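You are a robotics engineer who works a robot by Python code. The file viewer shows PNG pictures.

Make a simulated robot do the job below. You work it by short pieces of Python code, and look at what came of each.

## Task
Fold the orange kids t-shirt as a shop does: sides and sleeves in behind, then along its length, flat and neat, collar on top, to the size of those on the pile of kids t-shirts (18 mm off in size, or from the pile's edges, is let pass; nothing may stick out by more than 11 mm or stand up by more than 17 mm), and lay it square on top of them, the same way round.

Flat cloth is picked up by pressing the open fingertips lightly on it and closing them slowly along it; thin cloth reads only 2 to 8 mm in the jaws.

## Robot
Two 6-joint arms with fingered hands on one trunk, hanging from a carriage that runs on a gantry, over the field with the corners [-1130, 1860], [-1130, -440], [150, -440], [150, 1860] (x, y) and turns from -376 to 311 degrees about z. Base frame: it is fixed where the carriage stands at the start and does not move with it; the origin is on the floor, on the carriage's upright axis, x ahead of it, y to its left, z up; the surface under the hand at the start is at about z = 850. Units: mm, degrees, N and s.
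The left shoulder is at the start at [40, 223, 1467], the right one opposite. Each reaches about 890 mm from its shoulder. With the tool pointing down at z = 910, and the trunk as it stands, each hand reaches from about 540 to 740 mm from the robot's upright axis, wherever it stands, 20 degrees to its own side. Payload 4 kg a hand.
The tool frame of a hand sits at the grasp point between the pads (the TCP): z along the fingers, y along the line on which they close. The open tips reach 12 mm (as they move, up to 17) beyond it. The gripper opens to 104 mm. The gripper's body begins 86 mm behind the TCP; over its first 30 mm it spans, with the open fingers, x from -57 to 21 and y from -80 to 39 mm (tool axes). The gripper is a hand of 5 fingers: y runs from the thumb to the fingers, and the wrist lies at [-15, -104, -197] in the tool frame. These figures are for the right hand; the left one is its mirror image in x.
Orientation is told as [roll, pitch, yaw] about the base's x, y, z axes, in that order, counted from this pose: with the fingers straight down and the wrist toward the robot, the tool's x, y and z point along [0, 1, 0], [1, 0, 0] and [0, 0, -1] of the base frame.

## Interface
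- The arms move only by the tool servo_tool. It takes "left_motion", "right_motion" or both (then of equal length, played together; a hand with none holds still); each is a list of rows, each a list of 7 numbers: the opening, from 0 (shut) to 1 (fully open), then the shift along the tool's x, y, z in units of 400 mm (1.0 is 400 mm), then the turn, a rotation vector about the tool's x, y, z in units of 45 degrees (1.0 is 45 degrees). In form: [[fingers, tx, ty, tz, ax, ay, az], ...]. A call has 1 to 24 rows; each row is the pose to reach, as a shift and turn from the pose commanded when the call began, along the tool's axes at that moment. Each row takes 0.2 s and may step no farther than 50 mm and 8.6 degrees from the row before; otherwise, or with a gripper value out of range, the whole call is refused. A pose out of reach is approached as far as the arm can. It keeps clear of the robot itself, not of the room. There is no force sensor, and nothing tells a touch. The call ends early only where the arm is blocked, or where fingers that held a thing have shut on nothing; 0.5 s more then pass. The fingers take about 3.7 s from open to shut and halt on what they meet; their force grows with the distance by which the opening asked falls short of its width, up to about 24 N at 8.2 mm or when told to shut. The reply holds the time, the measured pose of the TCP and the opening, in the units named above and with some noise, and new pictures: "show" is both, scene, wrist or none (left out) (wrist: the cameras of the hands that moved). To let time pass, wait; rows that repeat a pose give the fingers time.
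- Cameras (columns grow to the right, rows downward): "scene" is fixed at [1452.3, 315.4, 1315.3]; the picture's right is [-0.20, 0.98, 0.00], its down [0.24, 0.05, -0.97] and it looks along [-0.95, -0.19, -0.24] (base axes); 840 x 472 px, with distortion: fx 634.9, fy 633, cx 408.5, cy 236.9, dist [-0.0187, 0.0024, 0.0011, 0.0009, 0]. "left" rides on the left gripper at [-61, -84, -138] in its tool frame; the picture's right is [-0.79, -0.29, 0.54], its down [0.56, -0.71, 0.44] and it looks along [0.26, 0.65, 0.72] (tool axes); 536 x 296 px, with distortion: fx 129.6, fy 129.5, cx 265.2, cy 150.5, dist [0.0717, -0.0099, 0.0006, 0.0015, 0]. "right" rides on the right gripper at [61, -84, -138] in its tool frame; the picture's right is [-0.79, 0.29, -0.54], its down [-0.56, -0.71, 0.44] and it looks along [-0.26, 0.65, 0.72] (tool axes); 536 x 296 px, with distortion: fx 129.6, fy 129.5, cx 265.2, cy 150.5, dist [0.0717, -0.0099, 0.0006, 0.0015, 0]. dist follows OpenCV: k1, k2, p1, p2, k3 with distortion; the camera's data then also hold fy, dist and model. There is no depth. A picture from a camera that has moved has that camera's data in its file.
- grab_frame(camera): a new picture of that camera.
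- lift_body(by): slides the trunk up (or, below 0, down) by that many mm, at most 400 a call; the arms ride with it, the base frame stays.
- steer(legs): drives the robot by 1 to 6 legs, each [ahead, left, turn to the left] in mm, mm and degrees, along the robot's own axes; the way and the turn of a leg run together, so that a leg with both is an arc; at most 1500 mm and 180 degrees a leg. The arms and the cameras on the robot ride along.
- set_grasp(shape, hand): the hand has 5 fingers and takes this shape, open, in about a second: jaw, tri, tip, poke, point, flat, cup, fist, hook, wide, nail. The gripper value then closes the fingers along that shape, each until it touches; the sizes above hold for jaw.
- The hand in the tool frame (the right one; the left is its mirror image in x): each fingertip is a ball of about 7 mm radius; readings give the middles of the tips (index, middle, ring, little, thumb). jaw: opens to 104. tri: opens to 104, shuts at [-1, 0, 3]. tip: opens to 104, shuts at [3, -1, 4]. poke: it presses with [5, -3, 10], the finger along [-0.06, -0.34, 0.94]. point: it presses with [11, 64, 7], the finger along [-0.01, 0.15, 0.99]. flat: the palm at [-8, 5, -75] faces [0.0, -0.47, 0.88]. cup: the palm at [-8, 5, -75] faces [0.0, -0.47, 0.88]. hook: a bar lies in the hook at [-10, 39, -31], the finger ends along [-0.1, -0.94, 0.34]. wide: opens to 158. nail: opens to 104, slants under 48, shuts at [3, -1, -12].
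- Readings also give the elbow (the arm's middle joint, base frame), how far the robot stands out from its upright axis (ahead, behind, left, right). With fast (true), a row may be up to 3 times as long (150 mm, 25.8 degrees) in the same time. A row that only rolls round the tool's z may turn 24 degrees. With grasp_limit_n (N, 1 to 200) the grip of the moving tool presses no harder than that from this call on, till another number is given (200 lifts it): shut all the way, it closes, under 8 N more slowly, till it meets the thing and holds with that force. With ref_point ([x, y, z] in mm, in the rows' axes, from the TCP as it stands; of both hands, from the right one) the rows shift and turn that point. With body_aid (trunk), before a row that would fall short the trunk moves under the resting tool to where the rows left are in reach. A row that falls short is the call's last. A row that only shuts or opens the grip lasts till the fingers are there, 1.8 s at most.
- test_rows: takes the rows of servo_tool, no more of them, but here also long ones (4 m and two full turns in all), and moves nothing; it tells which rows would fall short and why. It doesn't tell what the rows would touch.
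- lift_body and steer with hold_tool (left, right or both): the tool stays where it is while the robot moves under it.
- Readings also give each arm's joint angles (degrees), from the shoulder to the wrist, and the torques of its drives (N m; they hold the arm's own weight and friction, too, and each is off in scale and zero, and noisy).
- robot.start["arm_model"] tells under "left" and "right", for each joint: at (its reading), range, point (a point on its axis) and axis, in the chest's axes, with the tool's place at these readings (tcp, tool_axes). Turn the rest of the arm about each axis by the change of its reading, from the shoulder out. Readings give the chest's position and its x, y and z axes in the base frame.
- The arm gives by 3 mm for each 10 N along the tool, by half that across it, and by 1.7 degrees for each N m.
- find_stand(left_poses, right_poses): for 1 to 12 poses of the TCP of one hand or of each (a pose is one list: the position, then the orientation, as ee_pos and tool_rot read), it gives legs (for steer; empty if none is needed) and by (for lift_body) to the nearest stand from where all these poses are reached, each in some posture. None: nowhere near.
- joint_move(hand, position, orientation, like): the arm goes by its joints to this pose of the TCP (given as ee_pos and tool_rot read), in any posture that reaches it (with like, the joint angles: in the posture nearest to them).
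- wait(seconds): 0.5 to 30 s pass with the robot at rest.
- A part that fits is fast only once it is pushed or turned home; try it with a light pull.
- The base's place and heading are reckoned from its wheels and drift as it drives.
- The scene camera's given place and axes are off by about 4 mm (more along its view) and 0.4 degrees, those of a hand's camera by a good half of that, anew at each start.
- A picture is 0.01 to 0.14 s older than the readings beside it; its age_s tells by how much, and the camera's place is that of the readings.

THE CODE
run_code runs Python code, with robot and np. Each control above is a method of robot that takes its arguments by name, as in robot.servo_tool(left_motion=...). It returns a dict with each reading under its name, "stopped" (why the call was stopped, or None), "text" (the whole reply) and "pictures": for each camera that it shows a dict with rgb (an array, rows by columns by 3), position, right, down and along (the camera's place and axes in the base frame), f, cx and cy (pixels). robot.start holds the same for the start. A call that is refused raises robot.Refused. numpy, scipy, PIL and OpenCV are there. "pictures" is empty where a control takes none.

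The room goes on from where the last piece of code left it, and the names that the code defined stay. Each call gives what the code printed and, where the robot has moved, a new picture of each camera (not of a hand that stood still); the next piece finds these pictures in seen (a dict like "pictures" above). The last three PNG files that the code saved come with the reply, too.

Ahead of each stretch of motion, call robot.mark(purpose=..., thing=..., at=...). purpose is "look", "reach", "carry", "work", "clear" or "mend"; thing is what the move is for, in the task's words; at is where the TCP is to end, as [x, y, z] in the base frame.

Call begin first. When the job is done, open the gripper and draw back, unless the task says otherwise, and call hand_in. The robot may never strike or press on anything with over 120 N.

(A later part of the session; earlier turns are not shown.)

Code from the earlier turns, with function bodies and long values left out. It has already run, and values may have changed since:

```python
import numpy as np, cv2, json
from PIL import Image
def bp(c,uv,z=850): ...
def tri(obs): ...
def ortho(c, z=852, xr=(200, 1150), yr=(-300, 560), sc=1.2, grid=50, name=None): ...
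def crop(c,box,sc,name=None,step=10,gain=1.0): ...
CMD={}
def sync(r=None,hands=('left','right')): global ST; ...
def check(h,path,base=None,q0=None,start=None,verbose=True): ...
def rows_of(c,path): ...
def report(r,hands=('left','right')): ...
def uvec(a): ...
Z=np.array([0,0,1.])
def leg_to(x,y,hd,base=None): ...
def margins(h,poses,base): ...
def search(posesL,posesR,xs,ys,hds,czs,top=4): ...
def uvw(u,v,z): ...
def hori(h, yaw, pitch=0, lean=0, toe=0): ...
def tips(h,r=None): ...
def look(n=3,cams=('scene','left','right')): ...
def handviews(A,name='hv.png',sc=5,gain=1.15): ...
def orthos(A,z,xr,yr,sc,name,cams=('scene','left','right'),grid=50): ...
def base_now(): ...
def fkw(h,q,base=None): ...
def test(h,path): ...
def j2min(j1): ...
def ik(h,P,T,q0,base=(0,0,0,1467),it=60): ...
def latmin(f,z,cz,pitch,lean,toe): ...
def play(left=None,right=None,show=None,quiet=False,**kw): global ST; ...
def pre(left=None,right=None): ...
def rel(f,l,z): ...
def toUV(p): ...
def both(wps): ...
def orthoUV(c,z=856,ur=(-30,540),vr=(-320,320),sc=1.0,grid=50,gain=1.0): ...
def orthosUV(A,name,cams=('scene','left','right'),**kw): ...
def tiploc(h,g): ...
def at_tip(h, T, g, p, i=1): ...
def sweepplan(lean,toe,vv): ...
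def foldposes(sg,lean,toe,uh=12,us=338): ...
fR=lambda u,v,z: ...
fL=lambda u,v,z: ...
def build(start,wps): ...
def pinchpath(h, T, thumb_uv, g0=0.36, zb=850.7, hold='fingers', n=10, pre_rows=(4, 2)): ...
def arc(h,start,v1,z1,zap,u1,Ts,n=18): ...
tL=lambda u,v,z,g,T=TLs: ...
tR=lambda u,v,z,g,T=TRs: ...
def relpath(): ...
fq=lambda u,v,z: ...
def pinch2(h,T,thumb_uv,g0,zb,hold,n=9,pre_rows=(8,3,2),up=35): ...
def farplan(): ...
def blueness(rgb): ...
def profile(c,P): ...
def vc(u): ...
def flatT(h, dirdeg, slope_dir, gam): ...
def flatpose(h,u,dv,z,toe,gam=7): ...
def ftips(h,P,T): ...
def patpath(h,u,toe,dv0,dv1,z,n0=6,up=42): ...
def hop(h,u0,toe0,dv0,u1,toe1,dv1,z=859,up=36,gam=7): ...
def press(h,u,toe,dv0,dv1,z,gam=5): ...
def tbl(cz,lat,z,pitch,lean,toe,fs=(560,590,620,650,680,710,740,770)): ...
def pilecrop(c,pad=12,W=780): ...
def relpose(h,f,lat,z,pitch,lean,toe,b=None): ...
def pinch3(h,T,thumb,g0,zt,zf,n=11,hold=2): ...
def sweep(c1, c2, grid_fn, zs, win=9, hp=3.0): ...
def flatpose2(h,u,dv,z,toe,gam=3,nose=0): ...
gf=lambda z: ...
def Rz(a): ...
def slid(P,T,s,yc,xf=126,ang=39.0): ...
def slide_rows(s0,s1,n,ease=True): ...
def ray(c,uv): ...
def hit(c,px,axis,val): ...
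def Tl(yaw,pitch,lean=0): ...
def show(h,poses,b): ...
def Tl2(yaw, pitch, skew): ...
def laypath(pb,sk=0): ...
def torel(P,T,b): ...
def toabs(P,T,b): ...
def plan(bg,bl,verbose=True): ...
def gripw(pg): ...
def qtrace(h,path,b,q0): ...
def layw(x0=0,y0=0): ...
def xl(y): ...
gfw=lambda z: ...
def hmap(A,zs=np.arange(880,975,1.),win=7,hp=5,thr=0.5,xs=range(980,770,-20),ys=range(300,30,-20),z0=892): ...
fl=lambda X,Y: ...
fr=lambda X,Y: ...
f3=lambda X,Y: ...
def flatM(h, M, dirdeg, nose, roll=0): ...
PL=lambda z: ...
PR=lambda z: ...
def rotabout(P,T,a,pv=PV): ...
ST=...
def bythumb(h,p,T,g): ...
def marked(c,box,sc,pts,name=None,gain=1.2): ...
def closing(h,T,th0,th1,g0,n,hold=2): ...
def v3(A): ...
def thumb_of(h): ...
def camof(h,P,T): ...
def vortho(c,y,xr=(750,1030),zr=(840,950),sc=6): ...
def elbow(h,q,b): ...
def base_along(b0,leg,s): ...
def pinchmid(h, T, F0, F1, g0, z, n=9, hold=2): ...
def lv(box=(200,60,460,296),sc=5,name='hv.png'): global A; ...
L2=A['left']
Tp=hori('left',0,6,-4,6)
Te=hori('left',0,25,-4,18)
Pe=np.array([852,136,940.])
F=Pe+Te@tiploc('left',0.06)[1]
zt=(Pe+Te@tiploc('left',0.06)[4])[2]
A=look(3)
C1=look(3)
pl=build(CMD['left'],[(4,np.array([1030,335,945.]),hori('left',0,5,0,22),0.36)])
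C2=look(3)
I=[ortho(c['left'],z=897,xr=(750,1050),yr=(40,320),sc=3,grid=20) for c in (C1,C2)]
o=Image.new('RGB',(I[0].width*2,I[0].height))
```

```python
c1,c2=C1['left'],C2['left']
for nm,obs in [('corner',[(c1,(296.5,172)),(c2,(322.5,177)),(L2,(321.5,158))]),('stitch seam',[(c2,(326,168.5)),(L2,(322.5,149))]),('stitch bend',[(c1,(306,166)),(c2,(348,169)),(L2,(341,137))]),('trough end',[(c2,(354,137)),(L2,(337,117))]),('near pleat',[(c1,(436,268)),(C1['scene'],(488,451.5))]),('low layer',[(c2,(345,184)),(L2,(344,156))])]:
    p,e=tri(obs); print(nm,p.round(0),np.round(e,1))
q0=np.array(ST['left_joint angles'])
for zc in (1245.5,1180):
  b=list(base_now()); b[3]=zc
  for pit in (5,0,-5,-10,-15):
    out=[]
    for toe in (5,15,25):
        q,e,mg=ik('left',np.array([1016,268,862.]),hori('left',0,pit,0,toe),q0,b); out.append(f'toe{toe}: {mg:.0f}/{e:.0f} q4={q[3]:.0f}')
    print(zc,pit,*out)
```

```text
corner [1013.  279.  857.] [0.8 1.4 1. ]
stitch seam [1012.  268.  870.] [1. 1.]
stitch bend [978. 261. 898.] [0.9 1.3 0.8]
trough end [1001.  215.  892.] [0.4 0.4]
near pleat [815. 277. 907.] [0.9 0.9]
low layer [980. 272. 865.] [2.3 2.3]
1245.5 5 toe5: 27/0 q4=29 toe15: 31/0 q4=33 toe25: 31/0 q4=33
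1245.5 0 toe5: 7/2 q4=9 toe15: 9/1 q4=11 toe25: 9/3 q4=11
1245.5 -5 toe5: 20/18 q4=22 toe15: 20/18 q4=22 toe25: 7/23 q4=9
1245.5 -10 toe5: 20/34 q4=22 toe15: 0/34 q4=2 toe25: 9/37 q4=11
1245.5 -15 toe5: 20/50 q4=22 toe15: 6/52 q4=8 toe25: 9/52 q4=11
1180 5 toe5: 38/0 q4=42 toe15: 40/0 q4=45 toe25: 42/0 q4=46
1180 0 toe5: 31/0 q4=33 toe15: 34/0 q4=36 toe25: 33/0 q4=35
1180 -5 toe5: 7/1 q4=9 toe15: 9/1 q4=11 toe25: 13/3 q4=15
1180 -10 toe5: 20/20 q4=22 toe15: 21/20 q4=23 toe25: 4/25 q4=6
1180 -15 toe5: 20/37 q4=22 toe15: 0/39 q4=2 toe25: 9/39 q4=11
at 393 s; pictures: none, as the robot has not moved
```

```python
Tp=hori('left',0,6,-6,14); th=np.array([1000,268,860.]); g0=0.27
P0=bythumb('left',th,Tp,g0); print(P0.round(0),(P0+tiploc('left',g0)@Tp.T).round(0))
app=build(CMD['left'],[(5,P0+[0,2,42],Tp,g0),(5,P0,Tp,g0)])
cl=closing('left',Tp,th,th+[2,0,0],g0,7,hold=2)
ok=pre(app+cl); print(ok)
if ok:
    r=play(app); print(tips('left').round(0)); lv((220,110,380,260),8)
```

```text
[1020.  263.  865.] [[1039.  251.  862.]
 [1043.  268.  865.]
 [1047.  285.  870.]
 [1051.  303.  884.]
 [1000.  268.  860.]]
left: rows 19 margin 24.2 at 9 q=[ 57.  14.   0.  26. -13. -45.  22.] err 0.0 step 20.5mm 2.1deg dq 5.6 elbow z 1067
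True
t 395.1 stopped None base [144.6, 362.5, -40.1] chest 1245.5
  left [1019.9, 261.7, 865.2] [5.9, -5.8, -14.0] w 29.6 dev [-0.1 -1.   0.2] q [57.6, 13.8, 0.0, 25.5, -12.9, -44.6, 21.5]
[[1039.  250.  862.]
 [1044.  267.  864.]
 [1047.  284.  871.]
 [1051.  302.  884.]
 [ 999.  268.  860.]]
at 395 s; pictures: scene, left, hv.png, o.png
```

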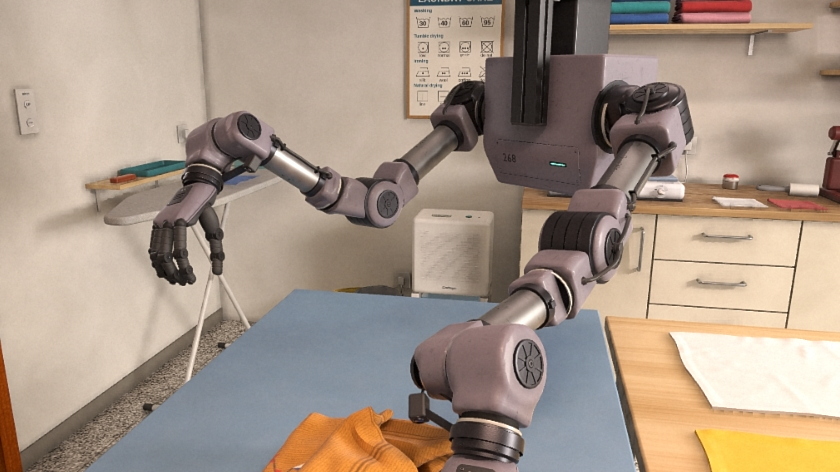

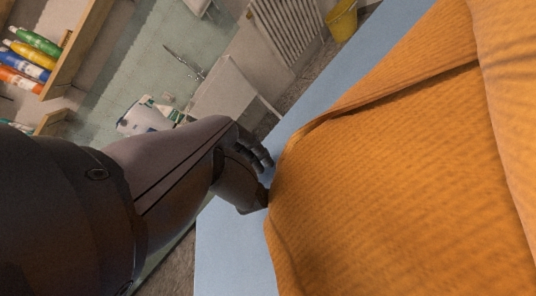

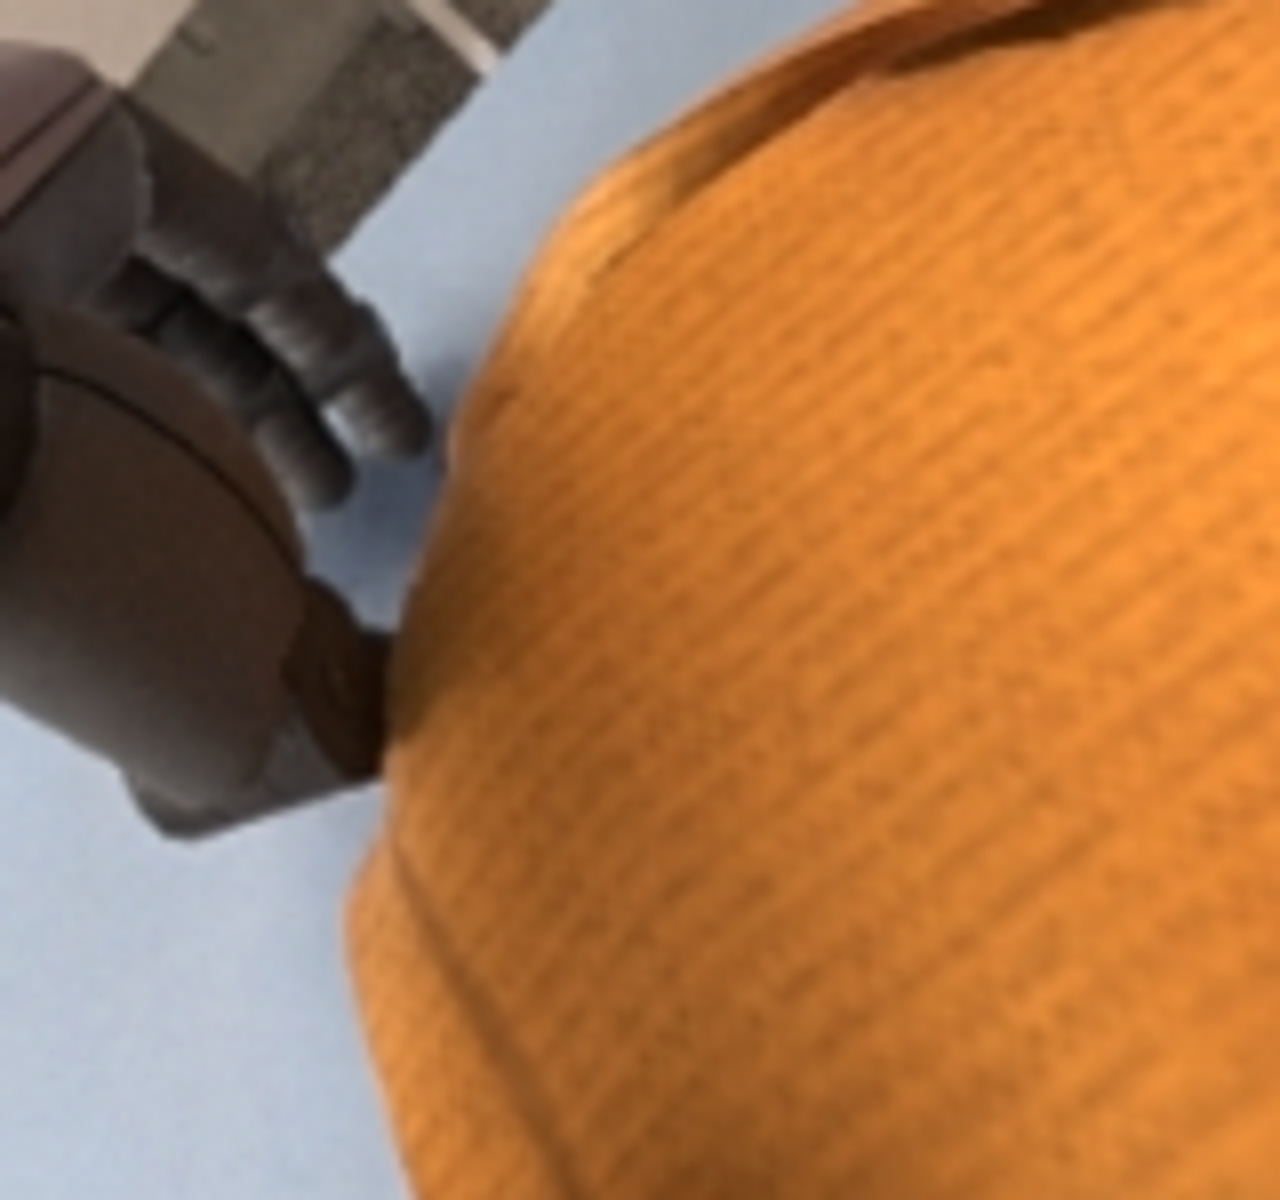

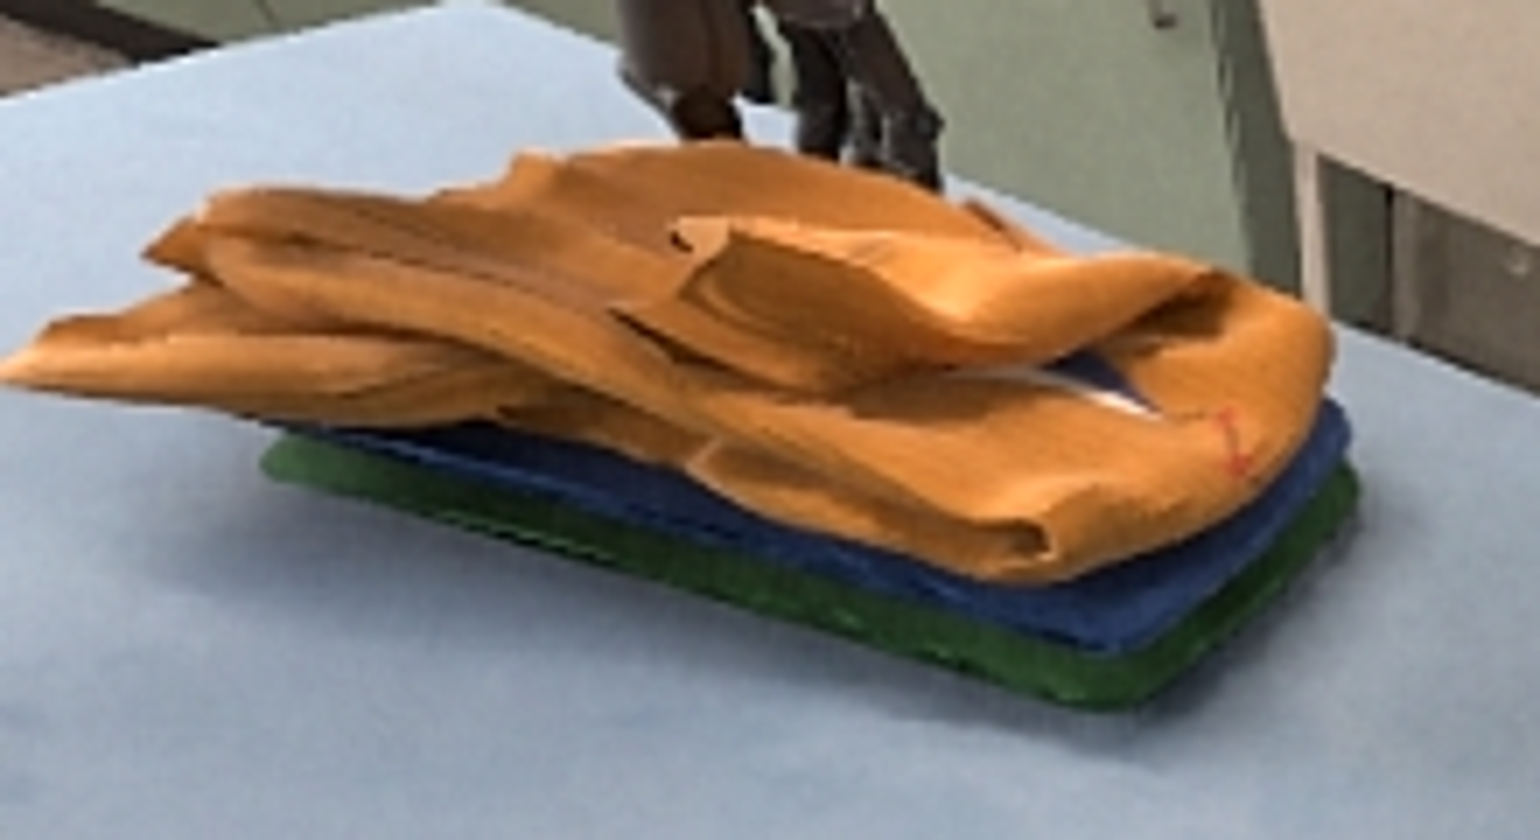

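```python
cl=closing('left',Tp,th,th+[6,-6,-1.5],g0,7,hold=2)
r=play(cl); print(tips('left').round(0))
pl=build(CMD['left'],[(5,CMD['left'][0]+[3,3,52],Tp,0)])
r=play(pl); lv((220,110,380,260),8)
```

```text
t 397.8 stopped None base [144.6, 362.5, -40.1] chest 1245.5
  left [1014.3, 258.4, 861.9] [5.9, -5.8, -14.0] w 3.0 dev [-0.4 -1.2 -0.1] q [55.8, 13.3, 0.0, 28.6, -13.0, -45.9, 21.9]
[[1019.  252.  858.]
 [1022.  267.  860.]
 [1022.  283.  865.]
 [1026.  299.  879.]
 [1012.  259.  862.]]
t 399.4 stopped None base [144.6, 362.6, -40.1] chest 1245.5
  left [1017.5, 262.0, 913.4] [6.0, -5.8, -14.0] w 0.0 dev [-0.2 -0.6 -0.6] q [55.5, 14.4, 0.0, 38.9, -10.0, -55.7, 18.3]
at 399 s; pictures: scene, left, hv.png, o.png
```

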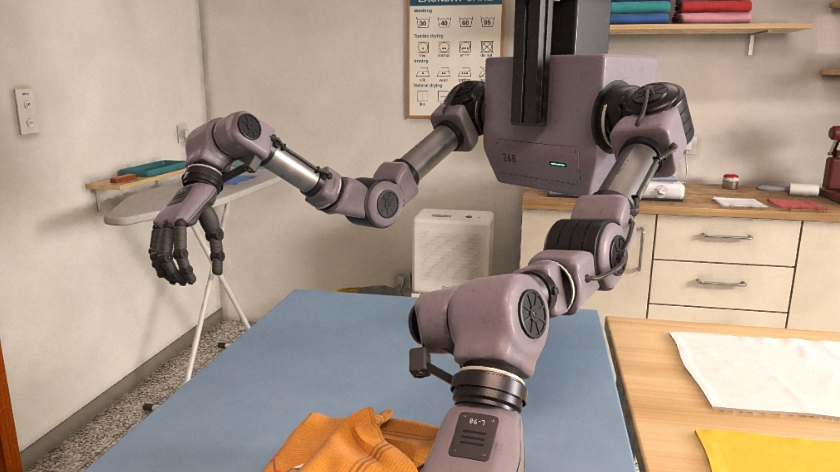

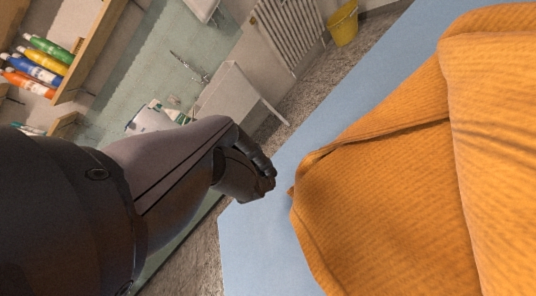

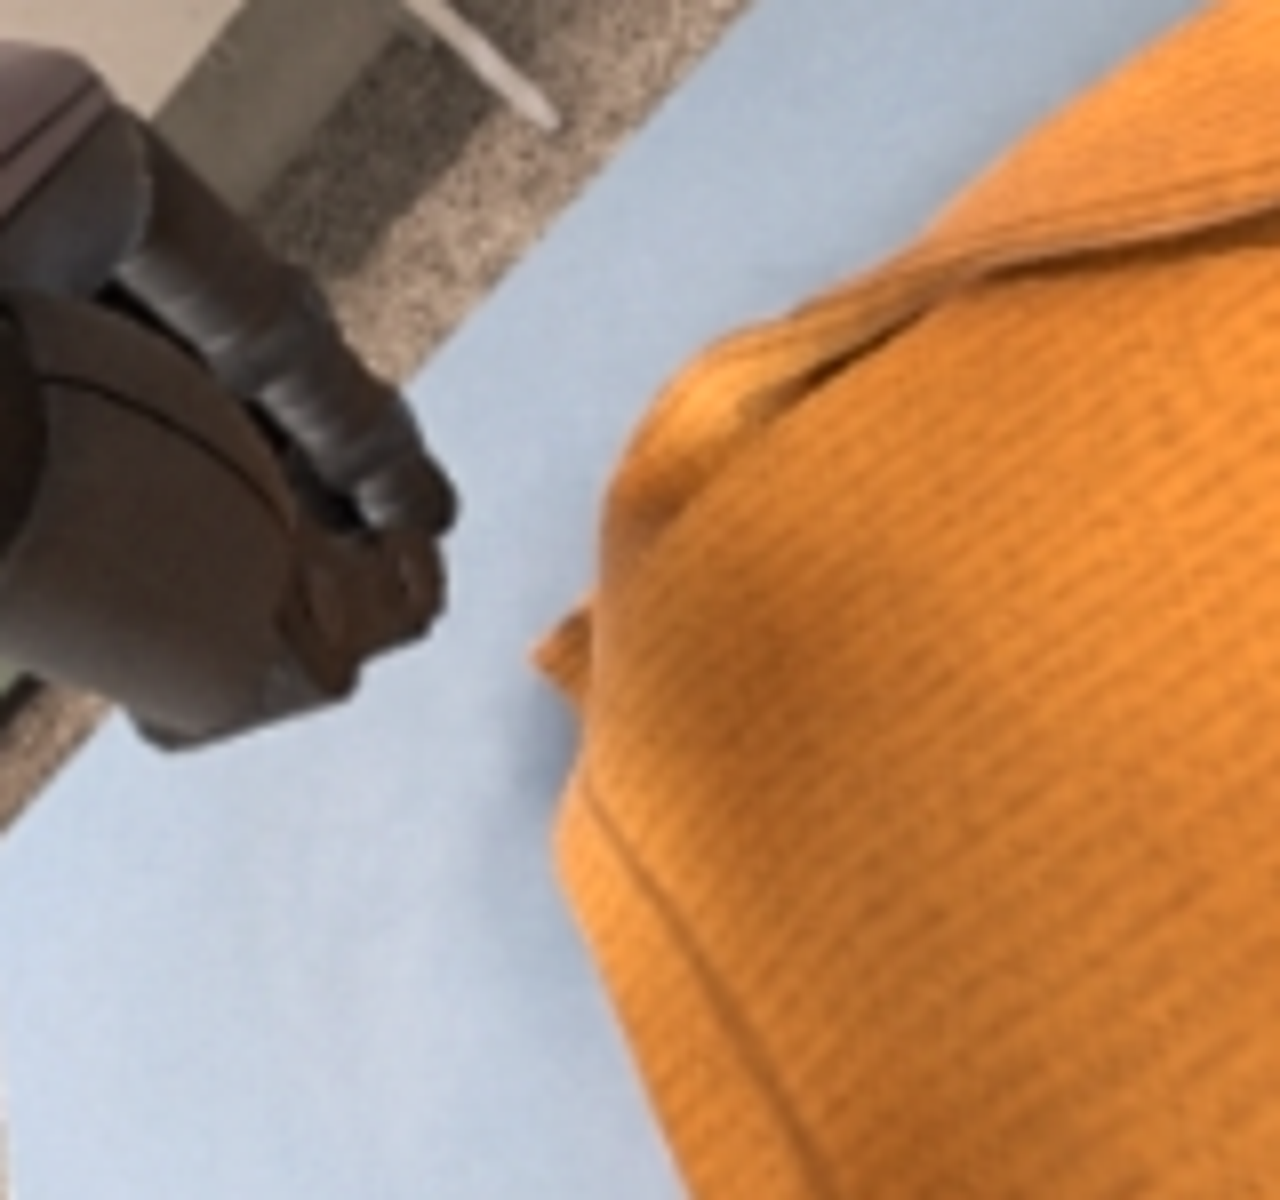

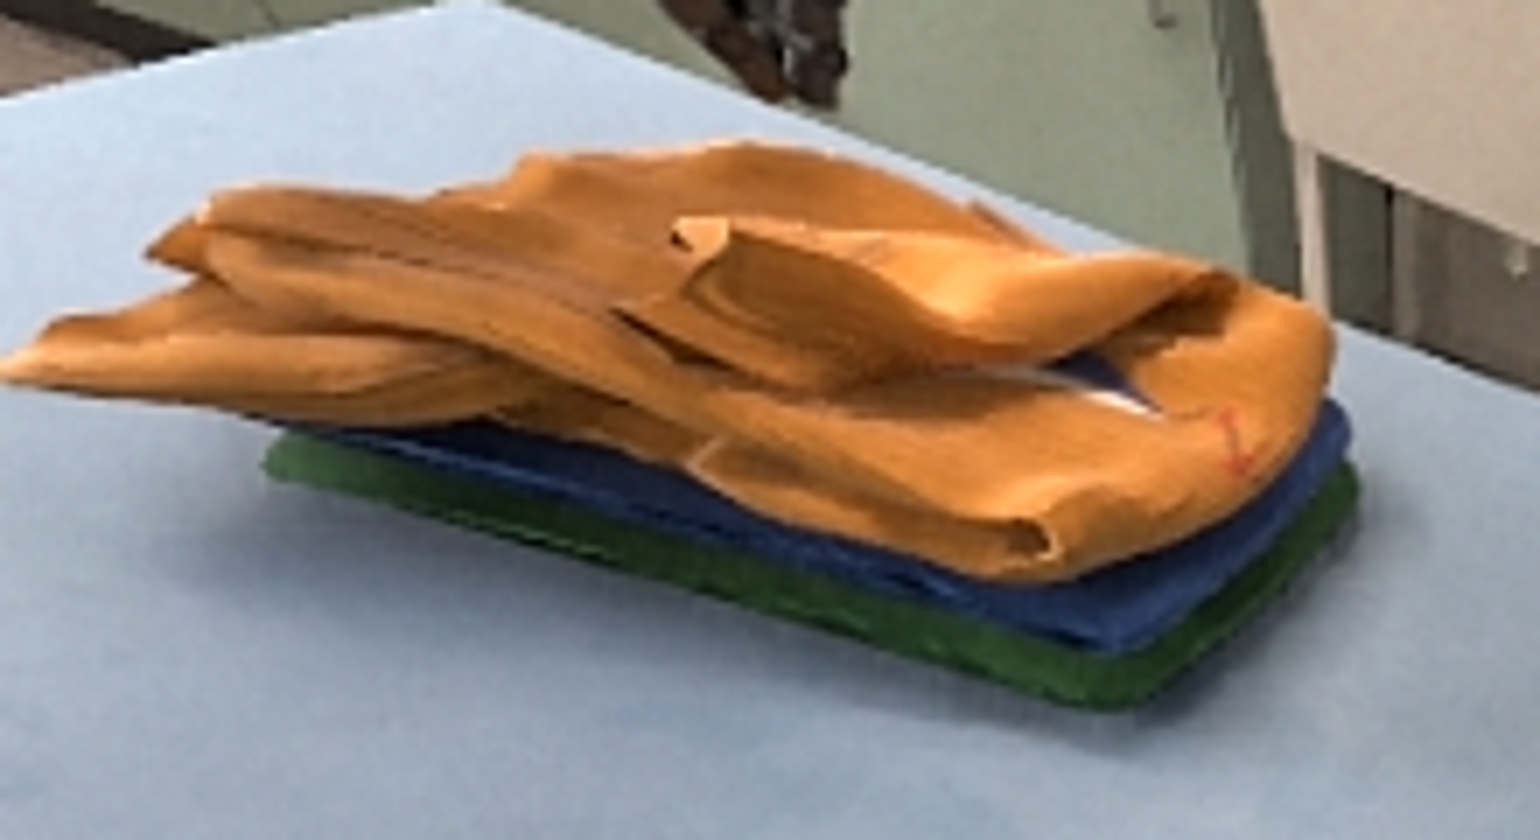

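```python
D0=A['left']; print(D0['position'],[bp(D0,(286.5,192),z).round(0) for z in (852,860,870,880)])
pl=build(CMD['left'],[(7,np.array([1035,330,905.]),hori('left',0,14,0,36),0.3)])
if pre(pl): r=play(pl)
A=look(4); D1=A['left']; print(D1['position'])
marked(D1,(270,60,420,210),8,[('pile far',(983,258,887))],'hv.png',gain=1.1); marked(D0,(270,120,360,240),10,[],'o.png',gain=1.1)
```

```text
[ 906.6  212.1 1034.5] [array([1022.,  271.,  852.]), array([1017.,  268.,  860.]), array([1011.,  265.,  870.]), array([1005.,  262.,  880.])]
left: rows 7 margin 39.2 at 0 q=[ 53.  16.   0.  43.  -5. -55.  14.] err 0.0 step 12.5mm 3.6deg dq 6.8 elbow z 1055
t 401.3 stopped None base [144.6, 362.5, -40.1] chest 1245.5
  left [1034.0, 328.9, 904.2] [-0.2, -14.0, -36.0] w 30.3 dev [-1.  -1.1 -0.8] q [45.9, 29.4, 0.0, 51.0, 34.4, -51.0, -17.8]
[ 906.6  346.9 1017.2]
at 401 s; pictures: scene, left, hv.png, o.png
```

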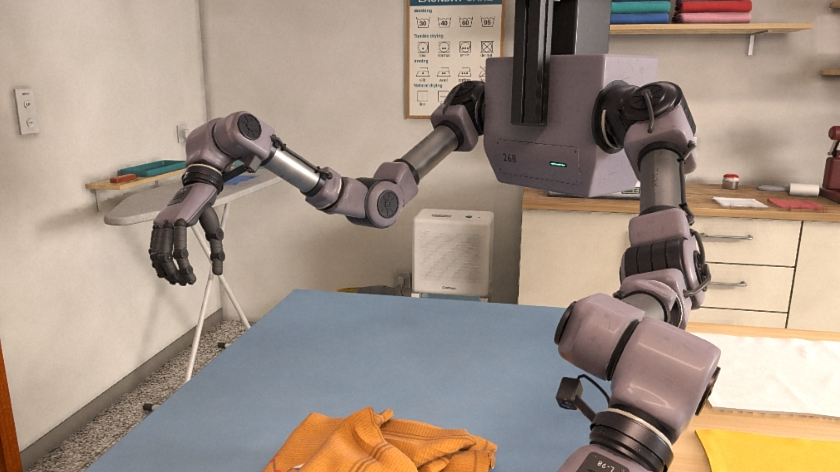

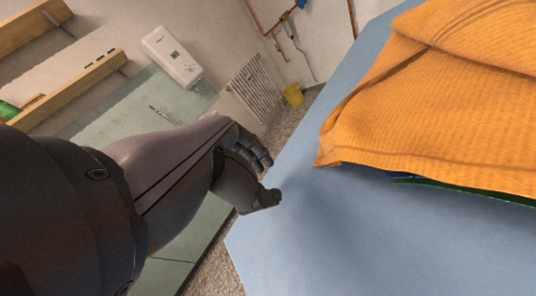

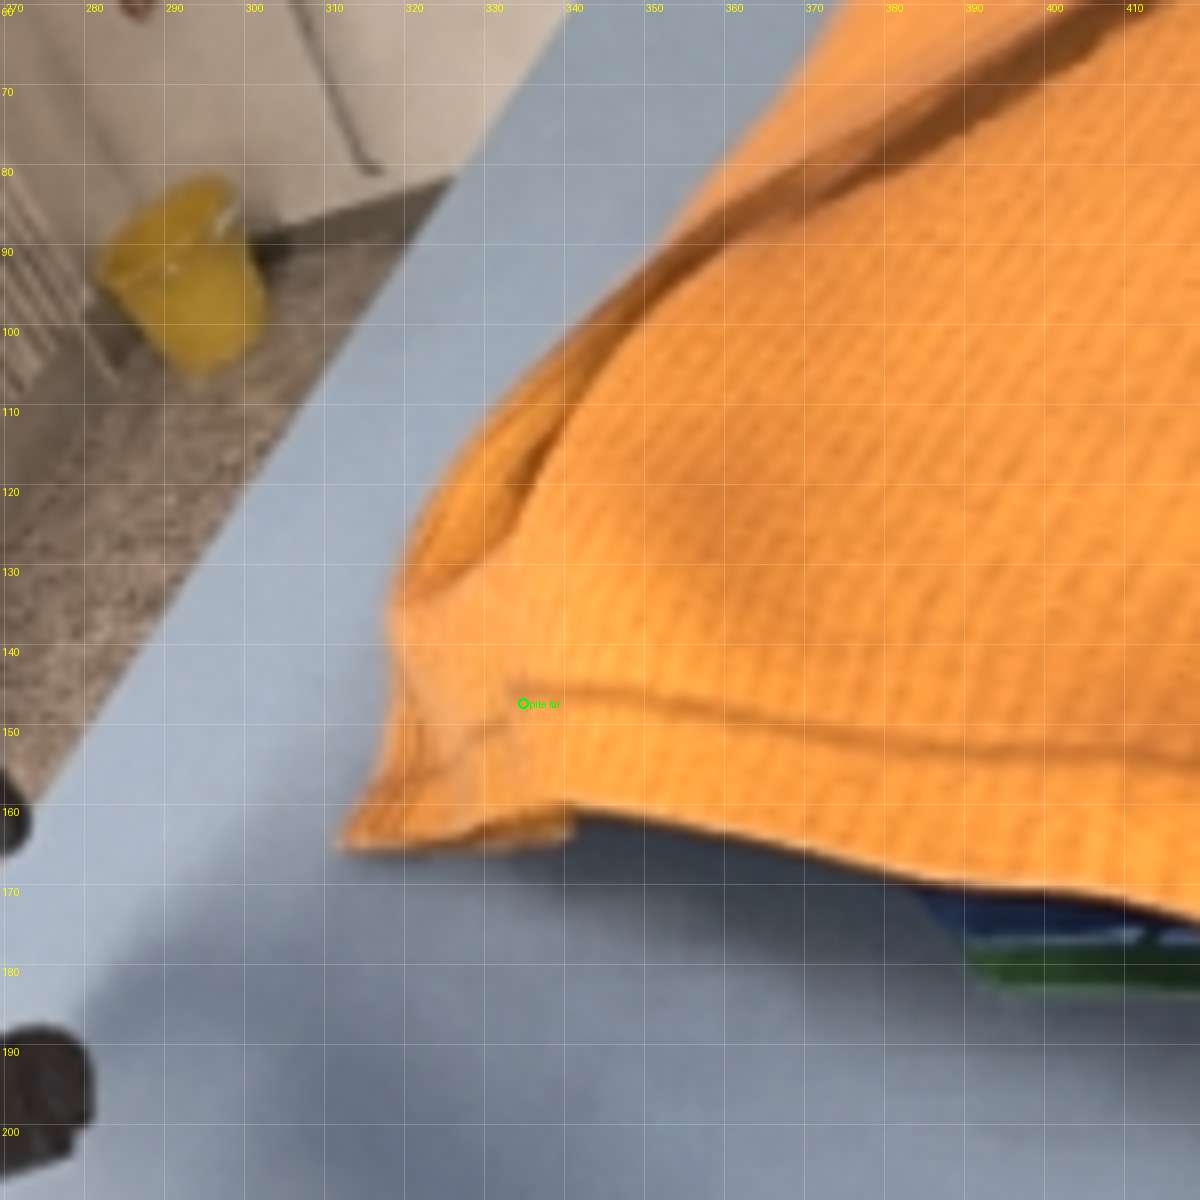

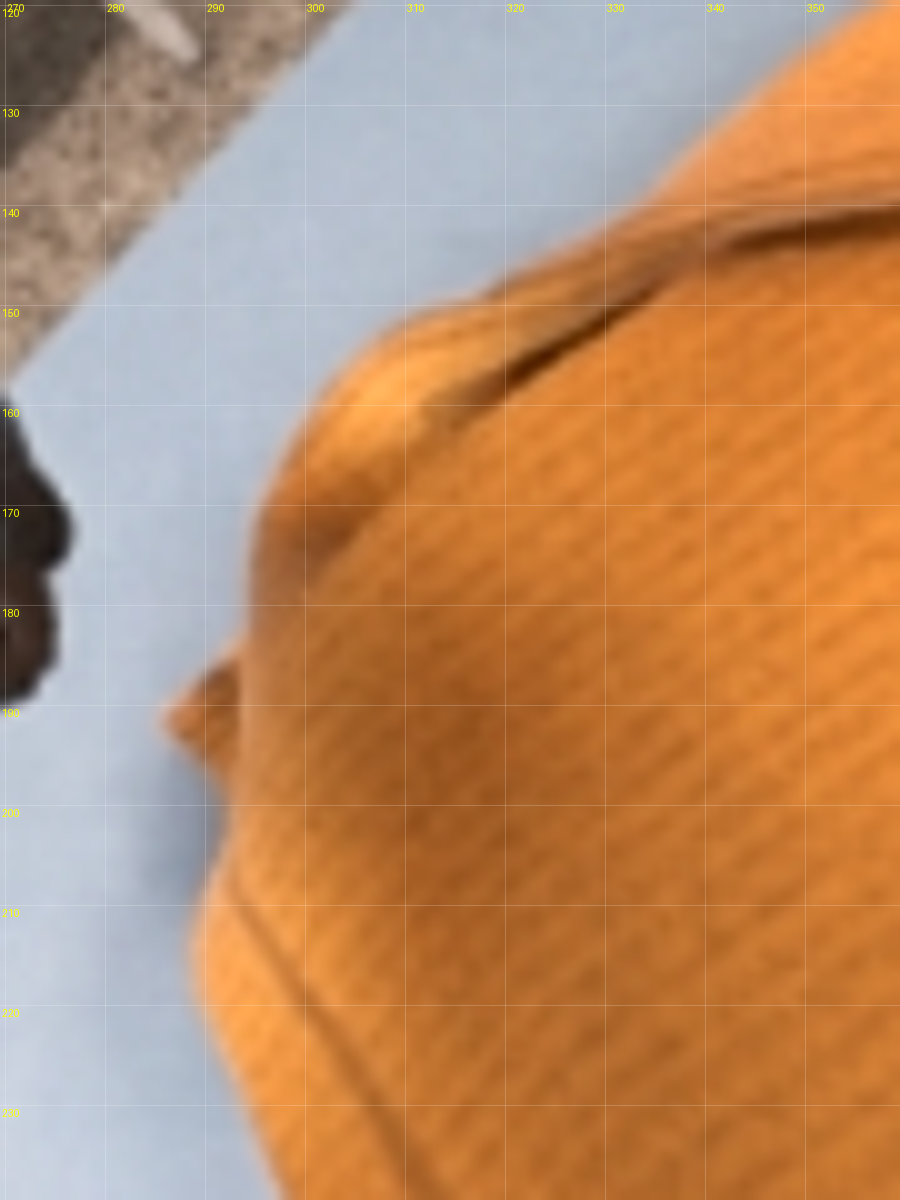

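```python
for nm,obs in [('corner',[(D1,(311.5,165)),(D0,(286,191.5))]),('stitch bend',[(D1,(333,145)),(D0,(292.5,207))])]:
    p,e=tri(obs); print(nm,p.round(0),np.round(e,1))
for uv in [(317,157),(325,164),(341,163),(318,148)]: print(uv,[bp(D1,uv,z).round(0) for z in (853,860)])
q0=np.array(ST['left_joint angles'])
poses={'scr':((1045,266,866),(8,0,8)),'pinch':((1026,264,860),(0,0,5)),'pinch-5':((1026,264,860),(-5,0,5)),'end':((872,262,908),(15,0,10)),'near':((778,272,895),(8,0,15)),'near2':((845,272,905),(0,0,15)),'re':((845,120,950),(20,0,15)),'lay':((972,252,910),(10,0,6)),'foldc':((965,55,915),(20,0,30))}
for b in [(146,360,-40,1245.5),(146,310,-46,1245.5),(146,280,-46,1245.5),(146,310,-52,1245.5),(146,280,-40,1245.5)]:
    out=[]
    for k,(P,a) in poses.items():
        q,e,mg=ik('left',np.array(P,float),hori('left',0,*a),q0,b); out.append(f'{k}:{mg:.0f}/{e:.0f}/z{elbow("left",q,b)[2]:.0f}')
    print(b[1:3],*out)
```

```text
corner [1024.  271.  851.] [0.2 0.2]
stitch bend [979. 261. 896.] [2. 2.]
(317, 157) [array([1021.,  256.,  853.]), array([1016.,  260.,  860.])]
(325, 164) [array([1004.,  265.,  853.]), array([1000.,  269.,  860.])]
(341, 163) [array([986., 258., 853.]), array([982., 262., 860.])]
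(318, 148) [array([1027.,  240.,  853.]), array([1022.,  244.,  860.])]
(360, -40) scr:0/7/z1154 pinch:0/16/z1161 pinch-5:23/26/z1107 end:21/0/z942 near:14/0/z918 near2:25/0/z957 re:7/0/z976 lay:32/0/z1014 foldc:23/0/z1092
(310, -46) scr:43/0/z1047 pinch:40/0/z1059 pinch-5:28/0/z1093 end:38/0/z948 near:23/0/z937 near2:29/0/z969 re:17/0/z943 lay:42/0/z992 foldc:31/0/z1017
(280, -46) scr:47/0/z1039 pinch:45/0/z1049 pinch-5:35/0/z1076 end:37/0/z964 near:21/0/z969 near2:32/0/z990 re:20/0/z936 lay:45/0/z992 foldc:33/0/z1003
(310, -52) scr:53/0/z1031 pinch:51/0/z1039 pinch-5:43/0/z1060 end:34/0/z992 near:19/0/z1012 near2:31/0/z1035 re:25/0/z937 lay:46/0/z1000 foldc:37/0/z999
(280, -40) scr:34/0/z1066 pinch:31/0/z1081 pinch-5:9/2/z1145 end:32/0/z940 near:25/0/z925 near2:28/0/z957 re:12/0/z947 lay:38/0/z994 foldc:27/0/z1025
at 401 s; pictures: none, as the robot has not moved
```

```python
r=robot.steer(legs=[leg_to(145,290,-47)],hold_tool='left'); sync(r); report(r); print(base_now())
A=look(4); D2=A['left']; print(D2['position'])
marked(D2,(270,90,420,210),8,[('pile far',(983,258,887)),('corner',(1024,271,851)),('bend',(979,261,896))],'hv.png',gain=1.1)
```

```text
t 403.6 stopped None base [149.5, 291.5, -46.9] chest 1245.5
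  left [1035.1, 327.4, 904.1] [0.1, -14.1, -36.1] w 30.3 dev [0. 0. 0.] q [25.0, 49.7, 0.0, 65.5, 52.2, -47.6, -10.3]
  right [544.0, -301.9, 1023.6] [15.1, -3.1, -21.7] w 47.0 dev [0. 0. 0.] q [55.7, -6.9, 0.0, 68.5, 21.2, -89.4, -9.6]
(145.7, 289.7, -47.07490899868965, 1245.5)
[ 907.1  345.1 1016.7]
at 404 s; pictures: scene, right, hv.png
```

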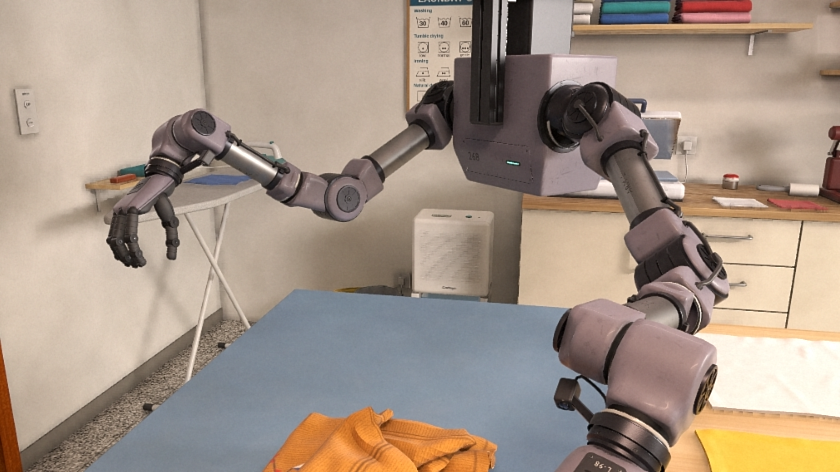

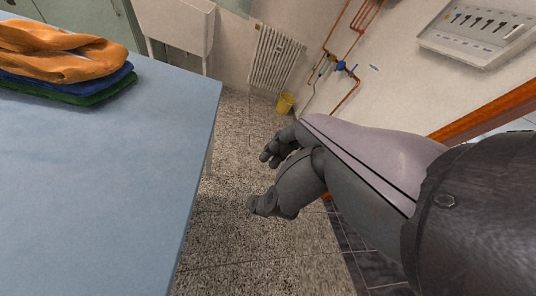

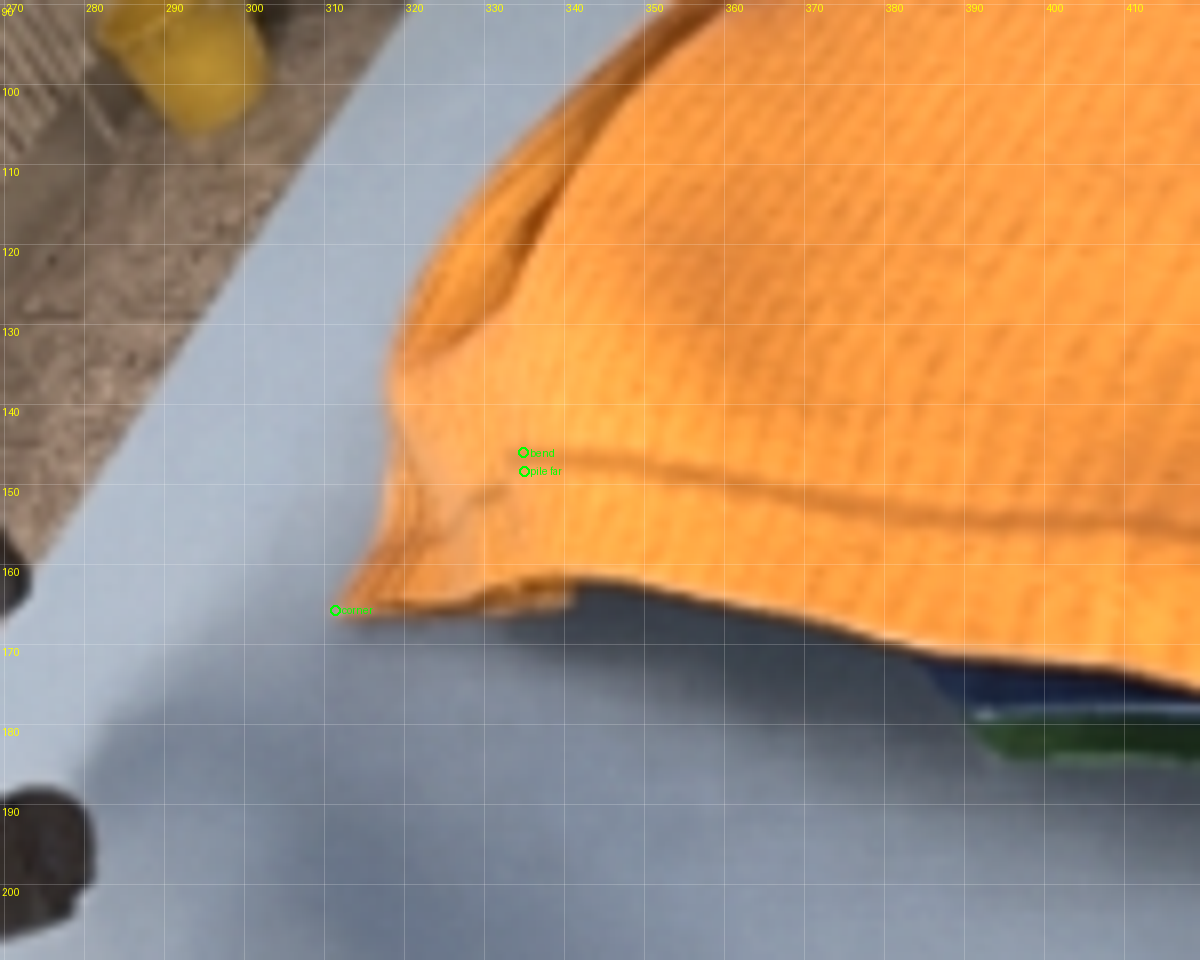

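```python
Ts=hori('left',0,6,0,8); Tp=hori('left',0,-2,2,6); g0=0.32
th=np.array([1011,263,858.5])
P0=bythumb('left',th,Tp,g0); print((P0+tiploc('left',g0)@Tp.T).round(1))
pl=build(CMD['left'],[(5,bythumb('left',[1014,266,886],Ts,g0),Ts,g0),(3,bythumb('left',[1007,260,858.5],Ts,g0),Ts,g0)])
pl+=build(pl[-1],[(4,bythumb('left',[1025,266,858.5],Ts,g0),Ts,g0)])
pl+=build(pl[-1],[(2,bythumb('left',[1021,265,872],Ts,g0),Ts,g0),(2,P0+Z*9,Tp,g0),(2,P0,Tp,g0)])
if pre(pl): r=play(pl)
print(tips('left').round(1)); A=look(3); crop(A['left'],(220,110,380,260),8,'hv.png',step=0,gain=1.15)
```

```text
[[1057.2  250.8  856. ]
 [1059.1  268.2  855.7]
 [1061.8  286.1  858.4]
 [1064.9  306.7  870.2]
 [1011.   263.   858.5]]
left: rows 18 margin 36.7 at 17 q=[ 49.  30.   0.  39.   9. -58.  22.] err 0.0 step 16.7mm 5.8deg dq 10.1 elbow z 1031
t 407.4 stopped None base [149.5, 291.3, -46.9] chest 1245.5
  left [1035.0, 260.0, 862.2] [-2.0, 2.1, -5.9] w 33.7 dev [ 0.1 -0.6  1.7] q [48.7, 30.2, 0.0, 38.7, 9.1, -57.9, 21.6]
[[1058.4  249.2  857.4]
 [1058.7  267.4  857. ]
 [1060.8  285.6  860.3]
 [1064.8  305.5  870.8]
 [1010.1  262.7  860. ]]
at 408 s; pictures: scene, left, hv.png
```

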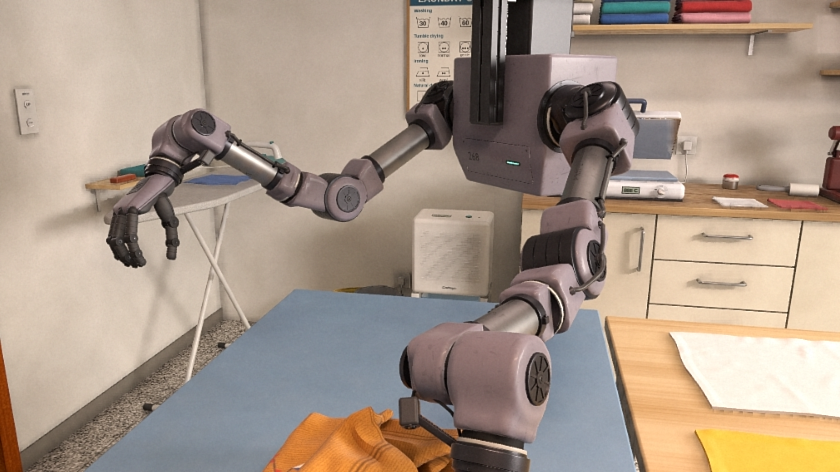

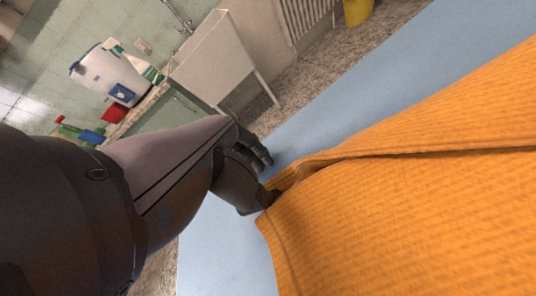

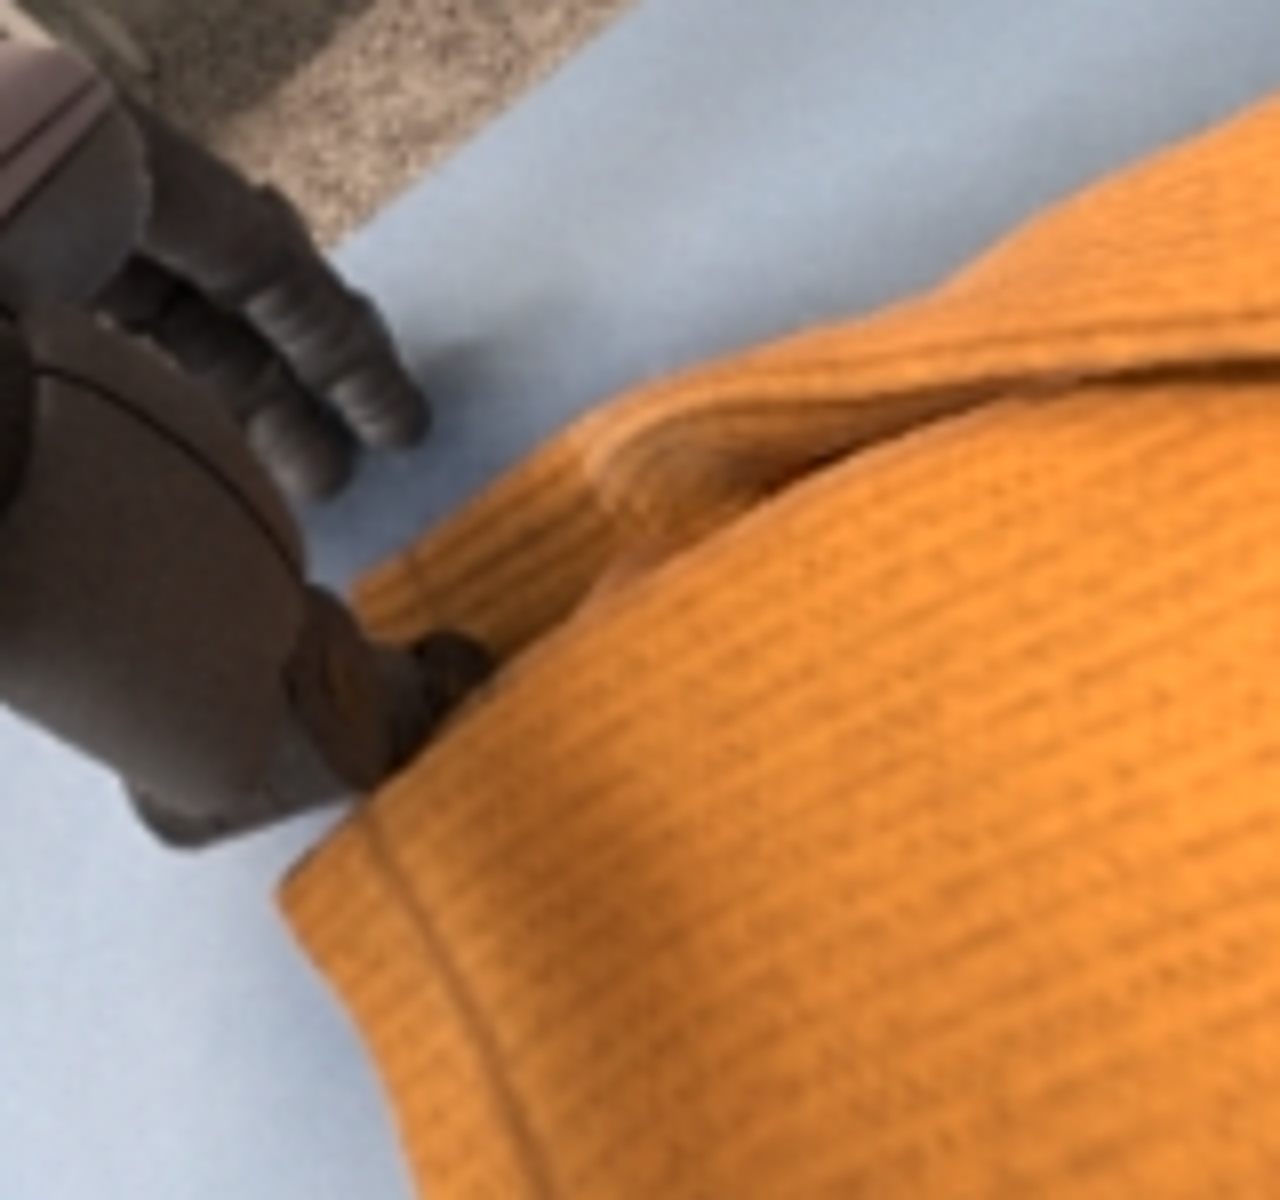

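```python
cl=[]
for (P,T,g) in closing('left',Tp,th,th,g0,9,hold=2):
    W=tiploc('left',max(g,0.06))@T.T; P=P.copy(); P[2]=855.8-W[:2,2].mean(); cl.append((P,T,g))
r=play(cl); print(tips('left').round(0))
pl=build(CMD['left'],[(6,CMD['left'][0]+[4,4,60],hori('left',0,3,0,8),0)])
r=play(pl); A=look(3); crop(A['left'],(220,90,420,270),6,'hv.png',step=0,gain=1.15)
```

```text
t 410.5 stopped None base [149.5, 291.3, -46.9] chest 1245.5
  left [1020.9, 261.9, 861.6] [-2.0, 2.1, -5.8] w 4.4 dev [ 0.5 -0.2  1.4] q [43.0, 30.9, 0.0, 48.0, 10.4, -61.9, 24.3]
[[1029.  255.  857.]
 [1030.  271.  858.]
 [1028.  287.  861.]
 [1031.  306.  872.]
 [1018.  262.  861.]]
t 412.8 stopped None base [149.5, 291.3, -46.9] chest 1245.5
  left [1025.0, 266.8, 920.5] [0.0, -2.9, -8.0] w 3.3 dev [0.6 0.7 0.3] q [40.1, 33.5, 0.0, 60.6, 10.2, -67.5, 24.0]
at 416 s; pictures: scene, left, hv.png
```

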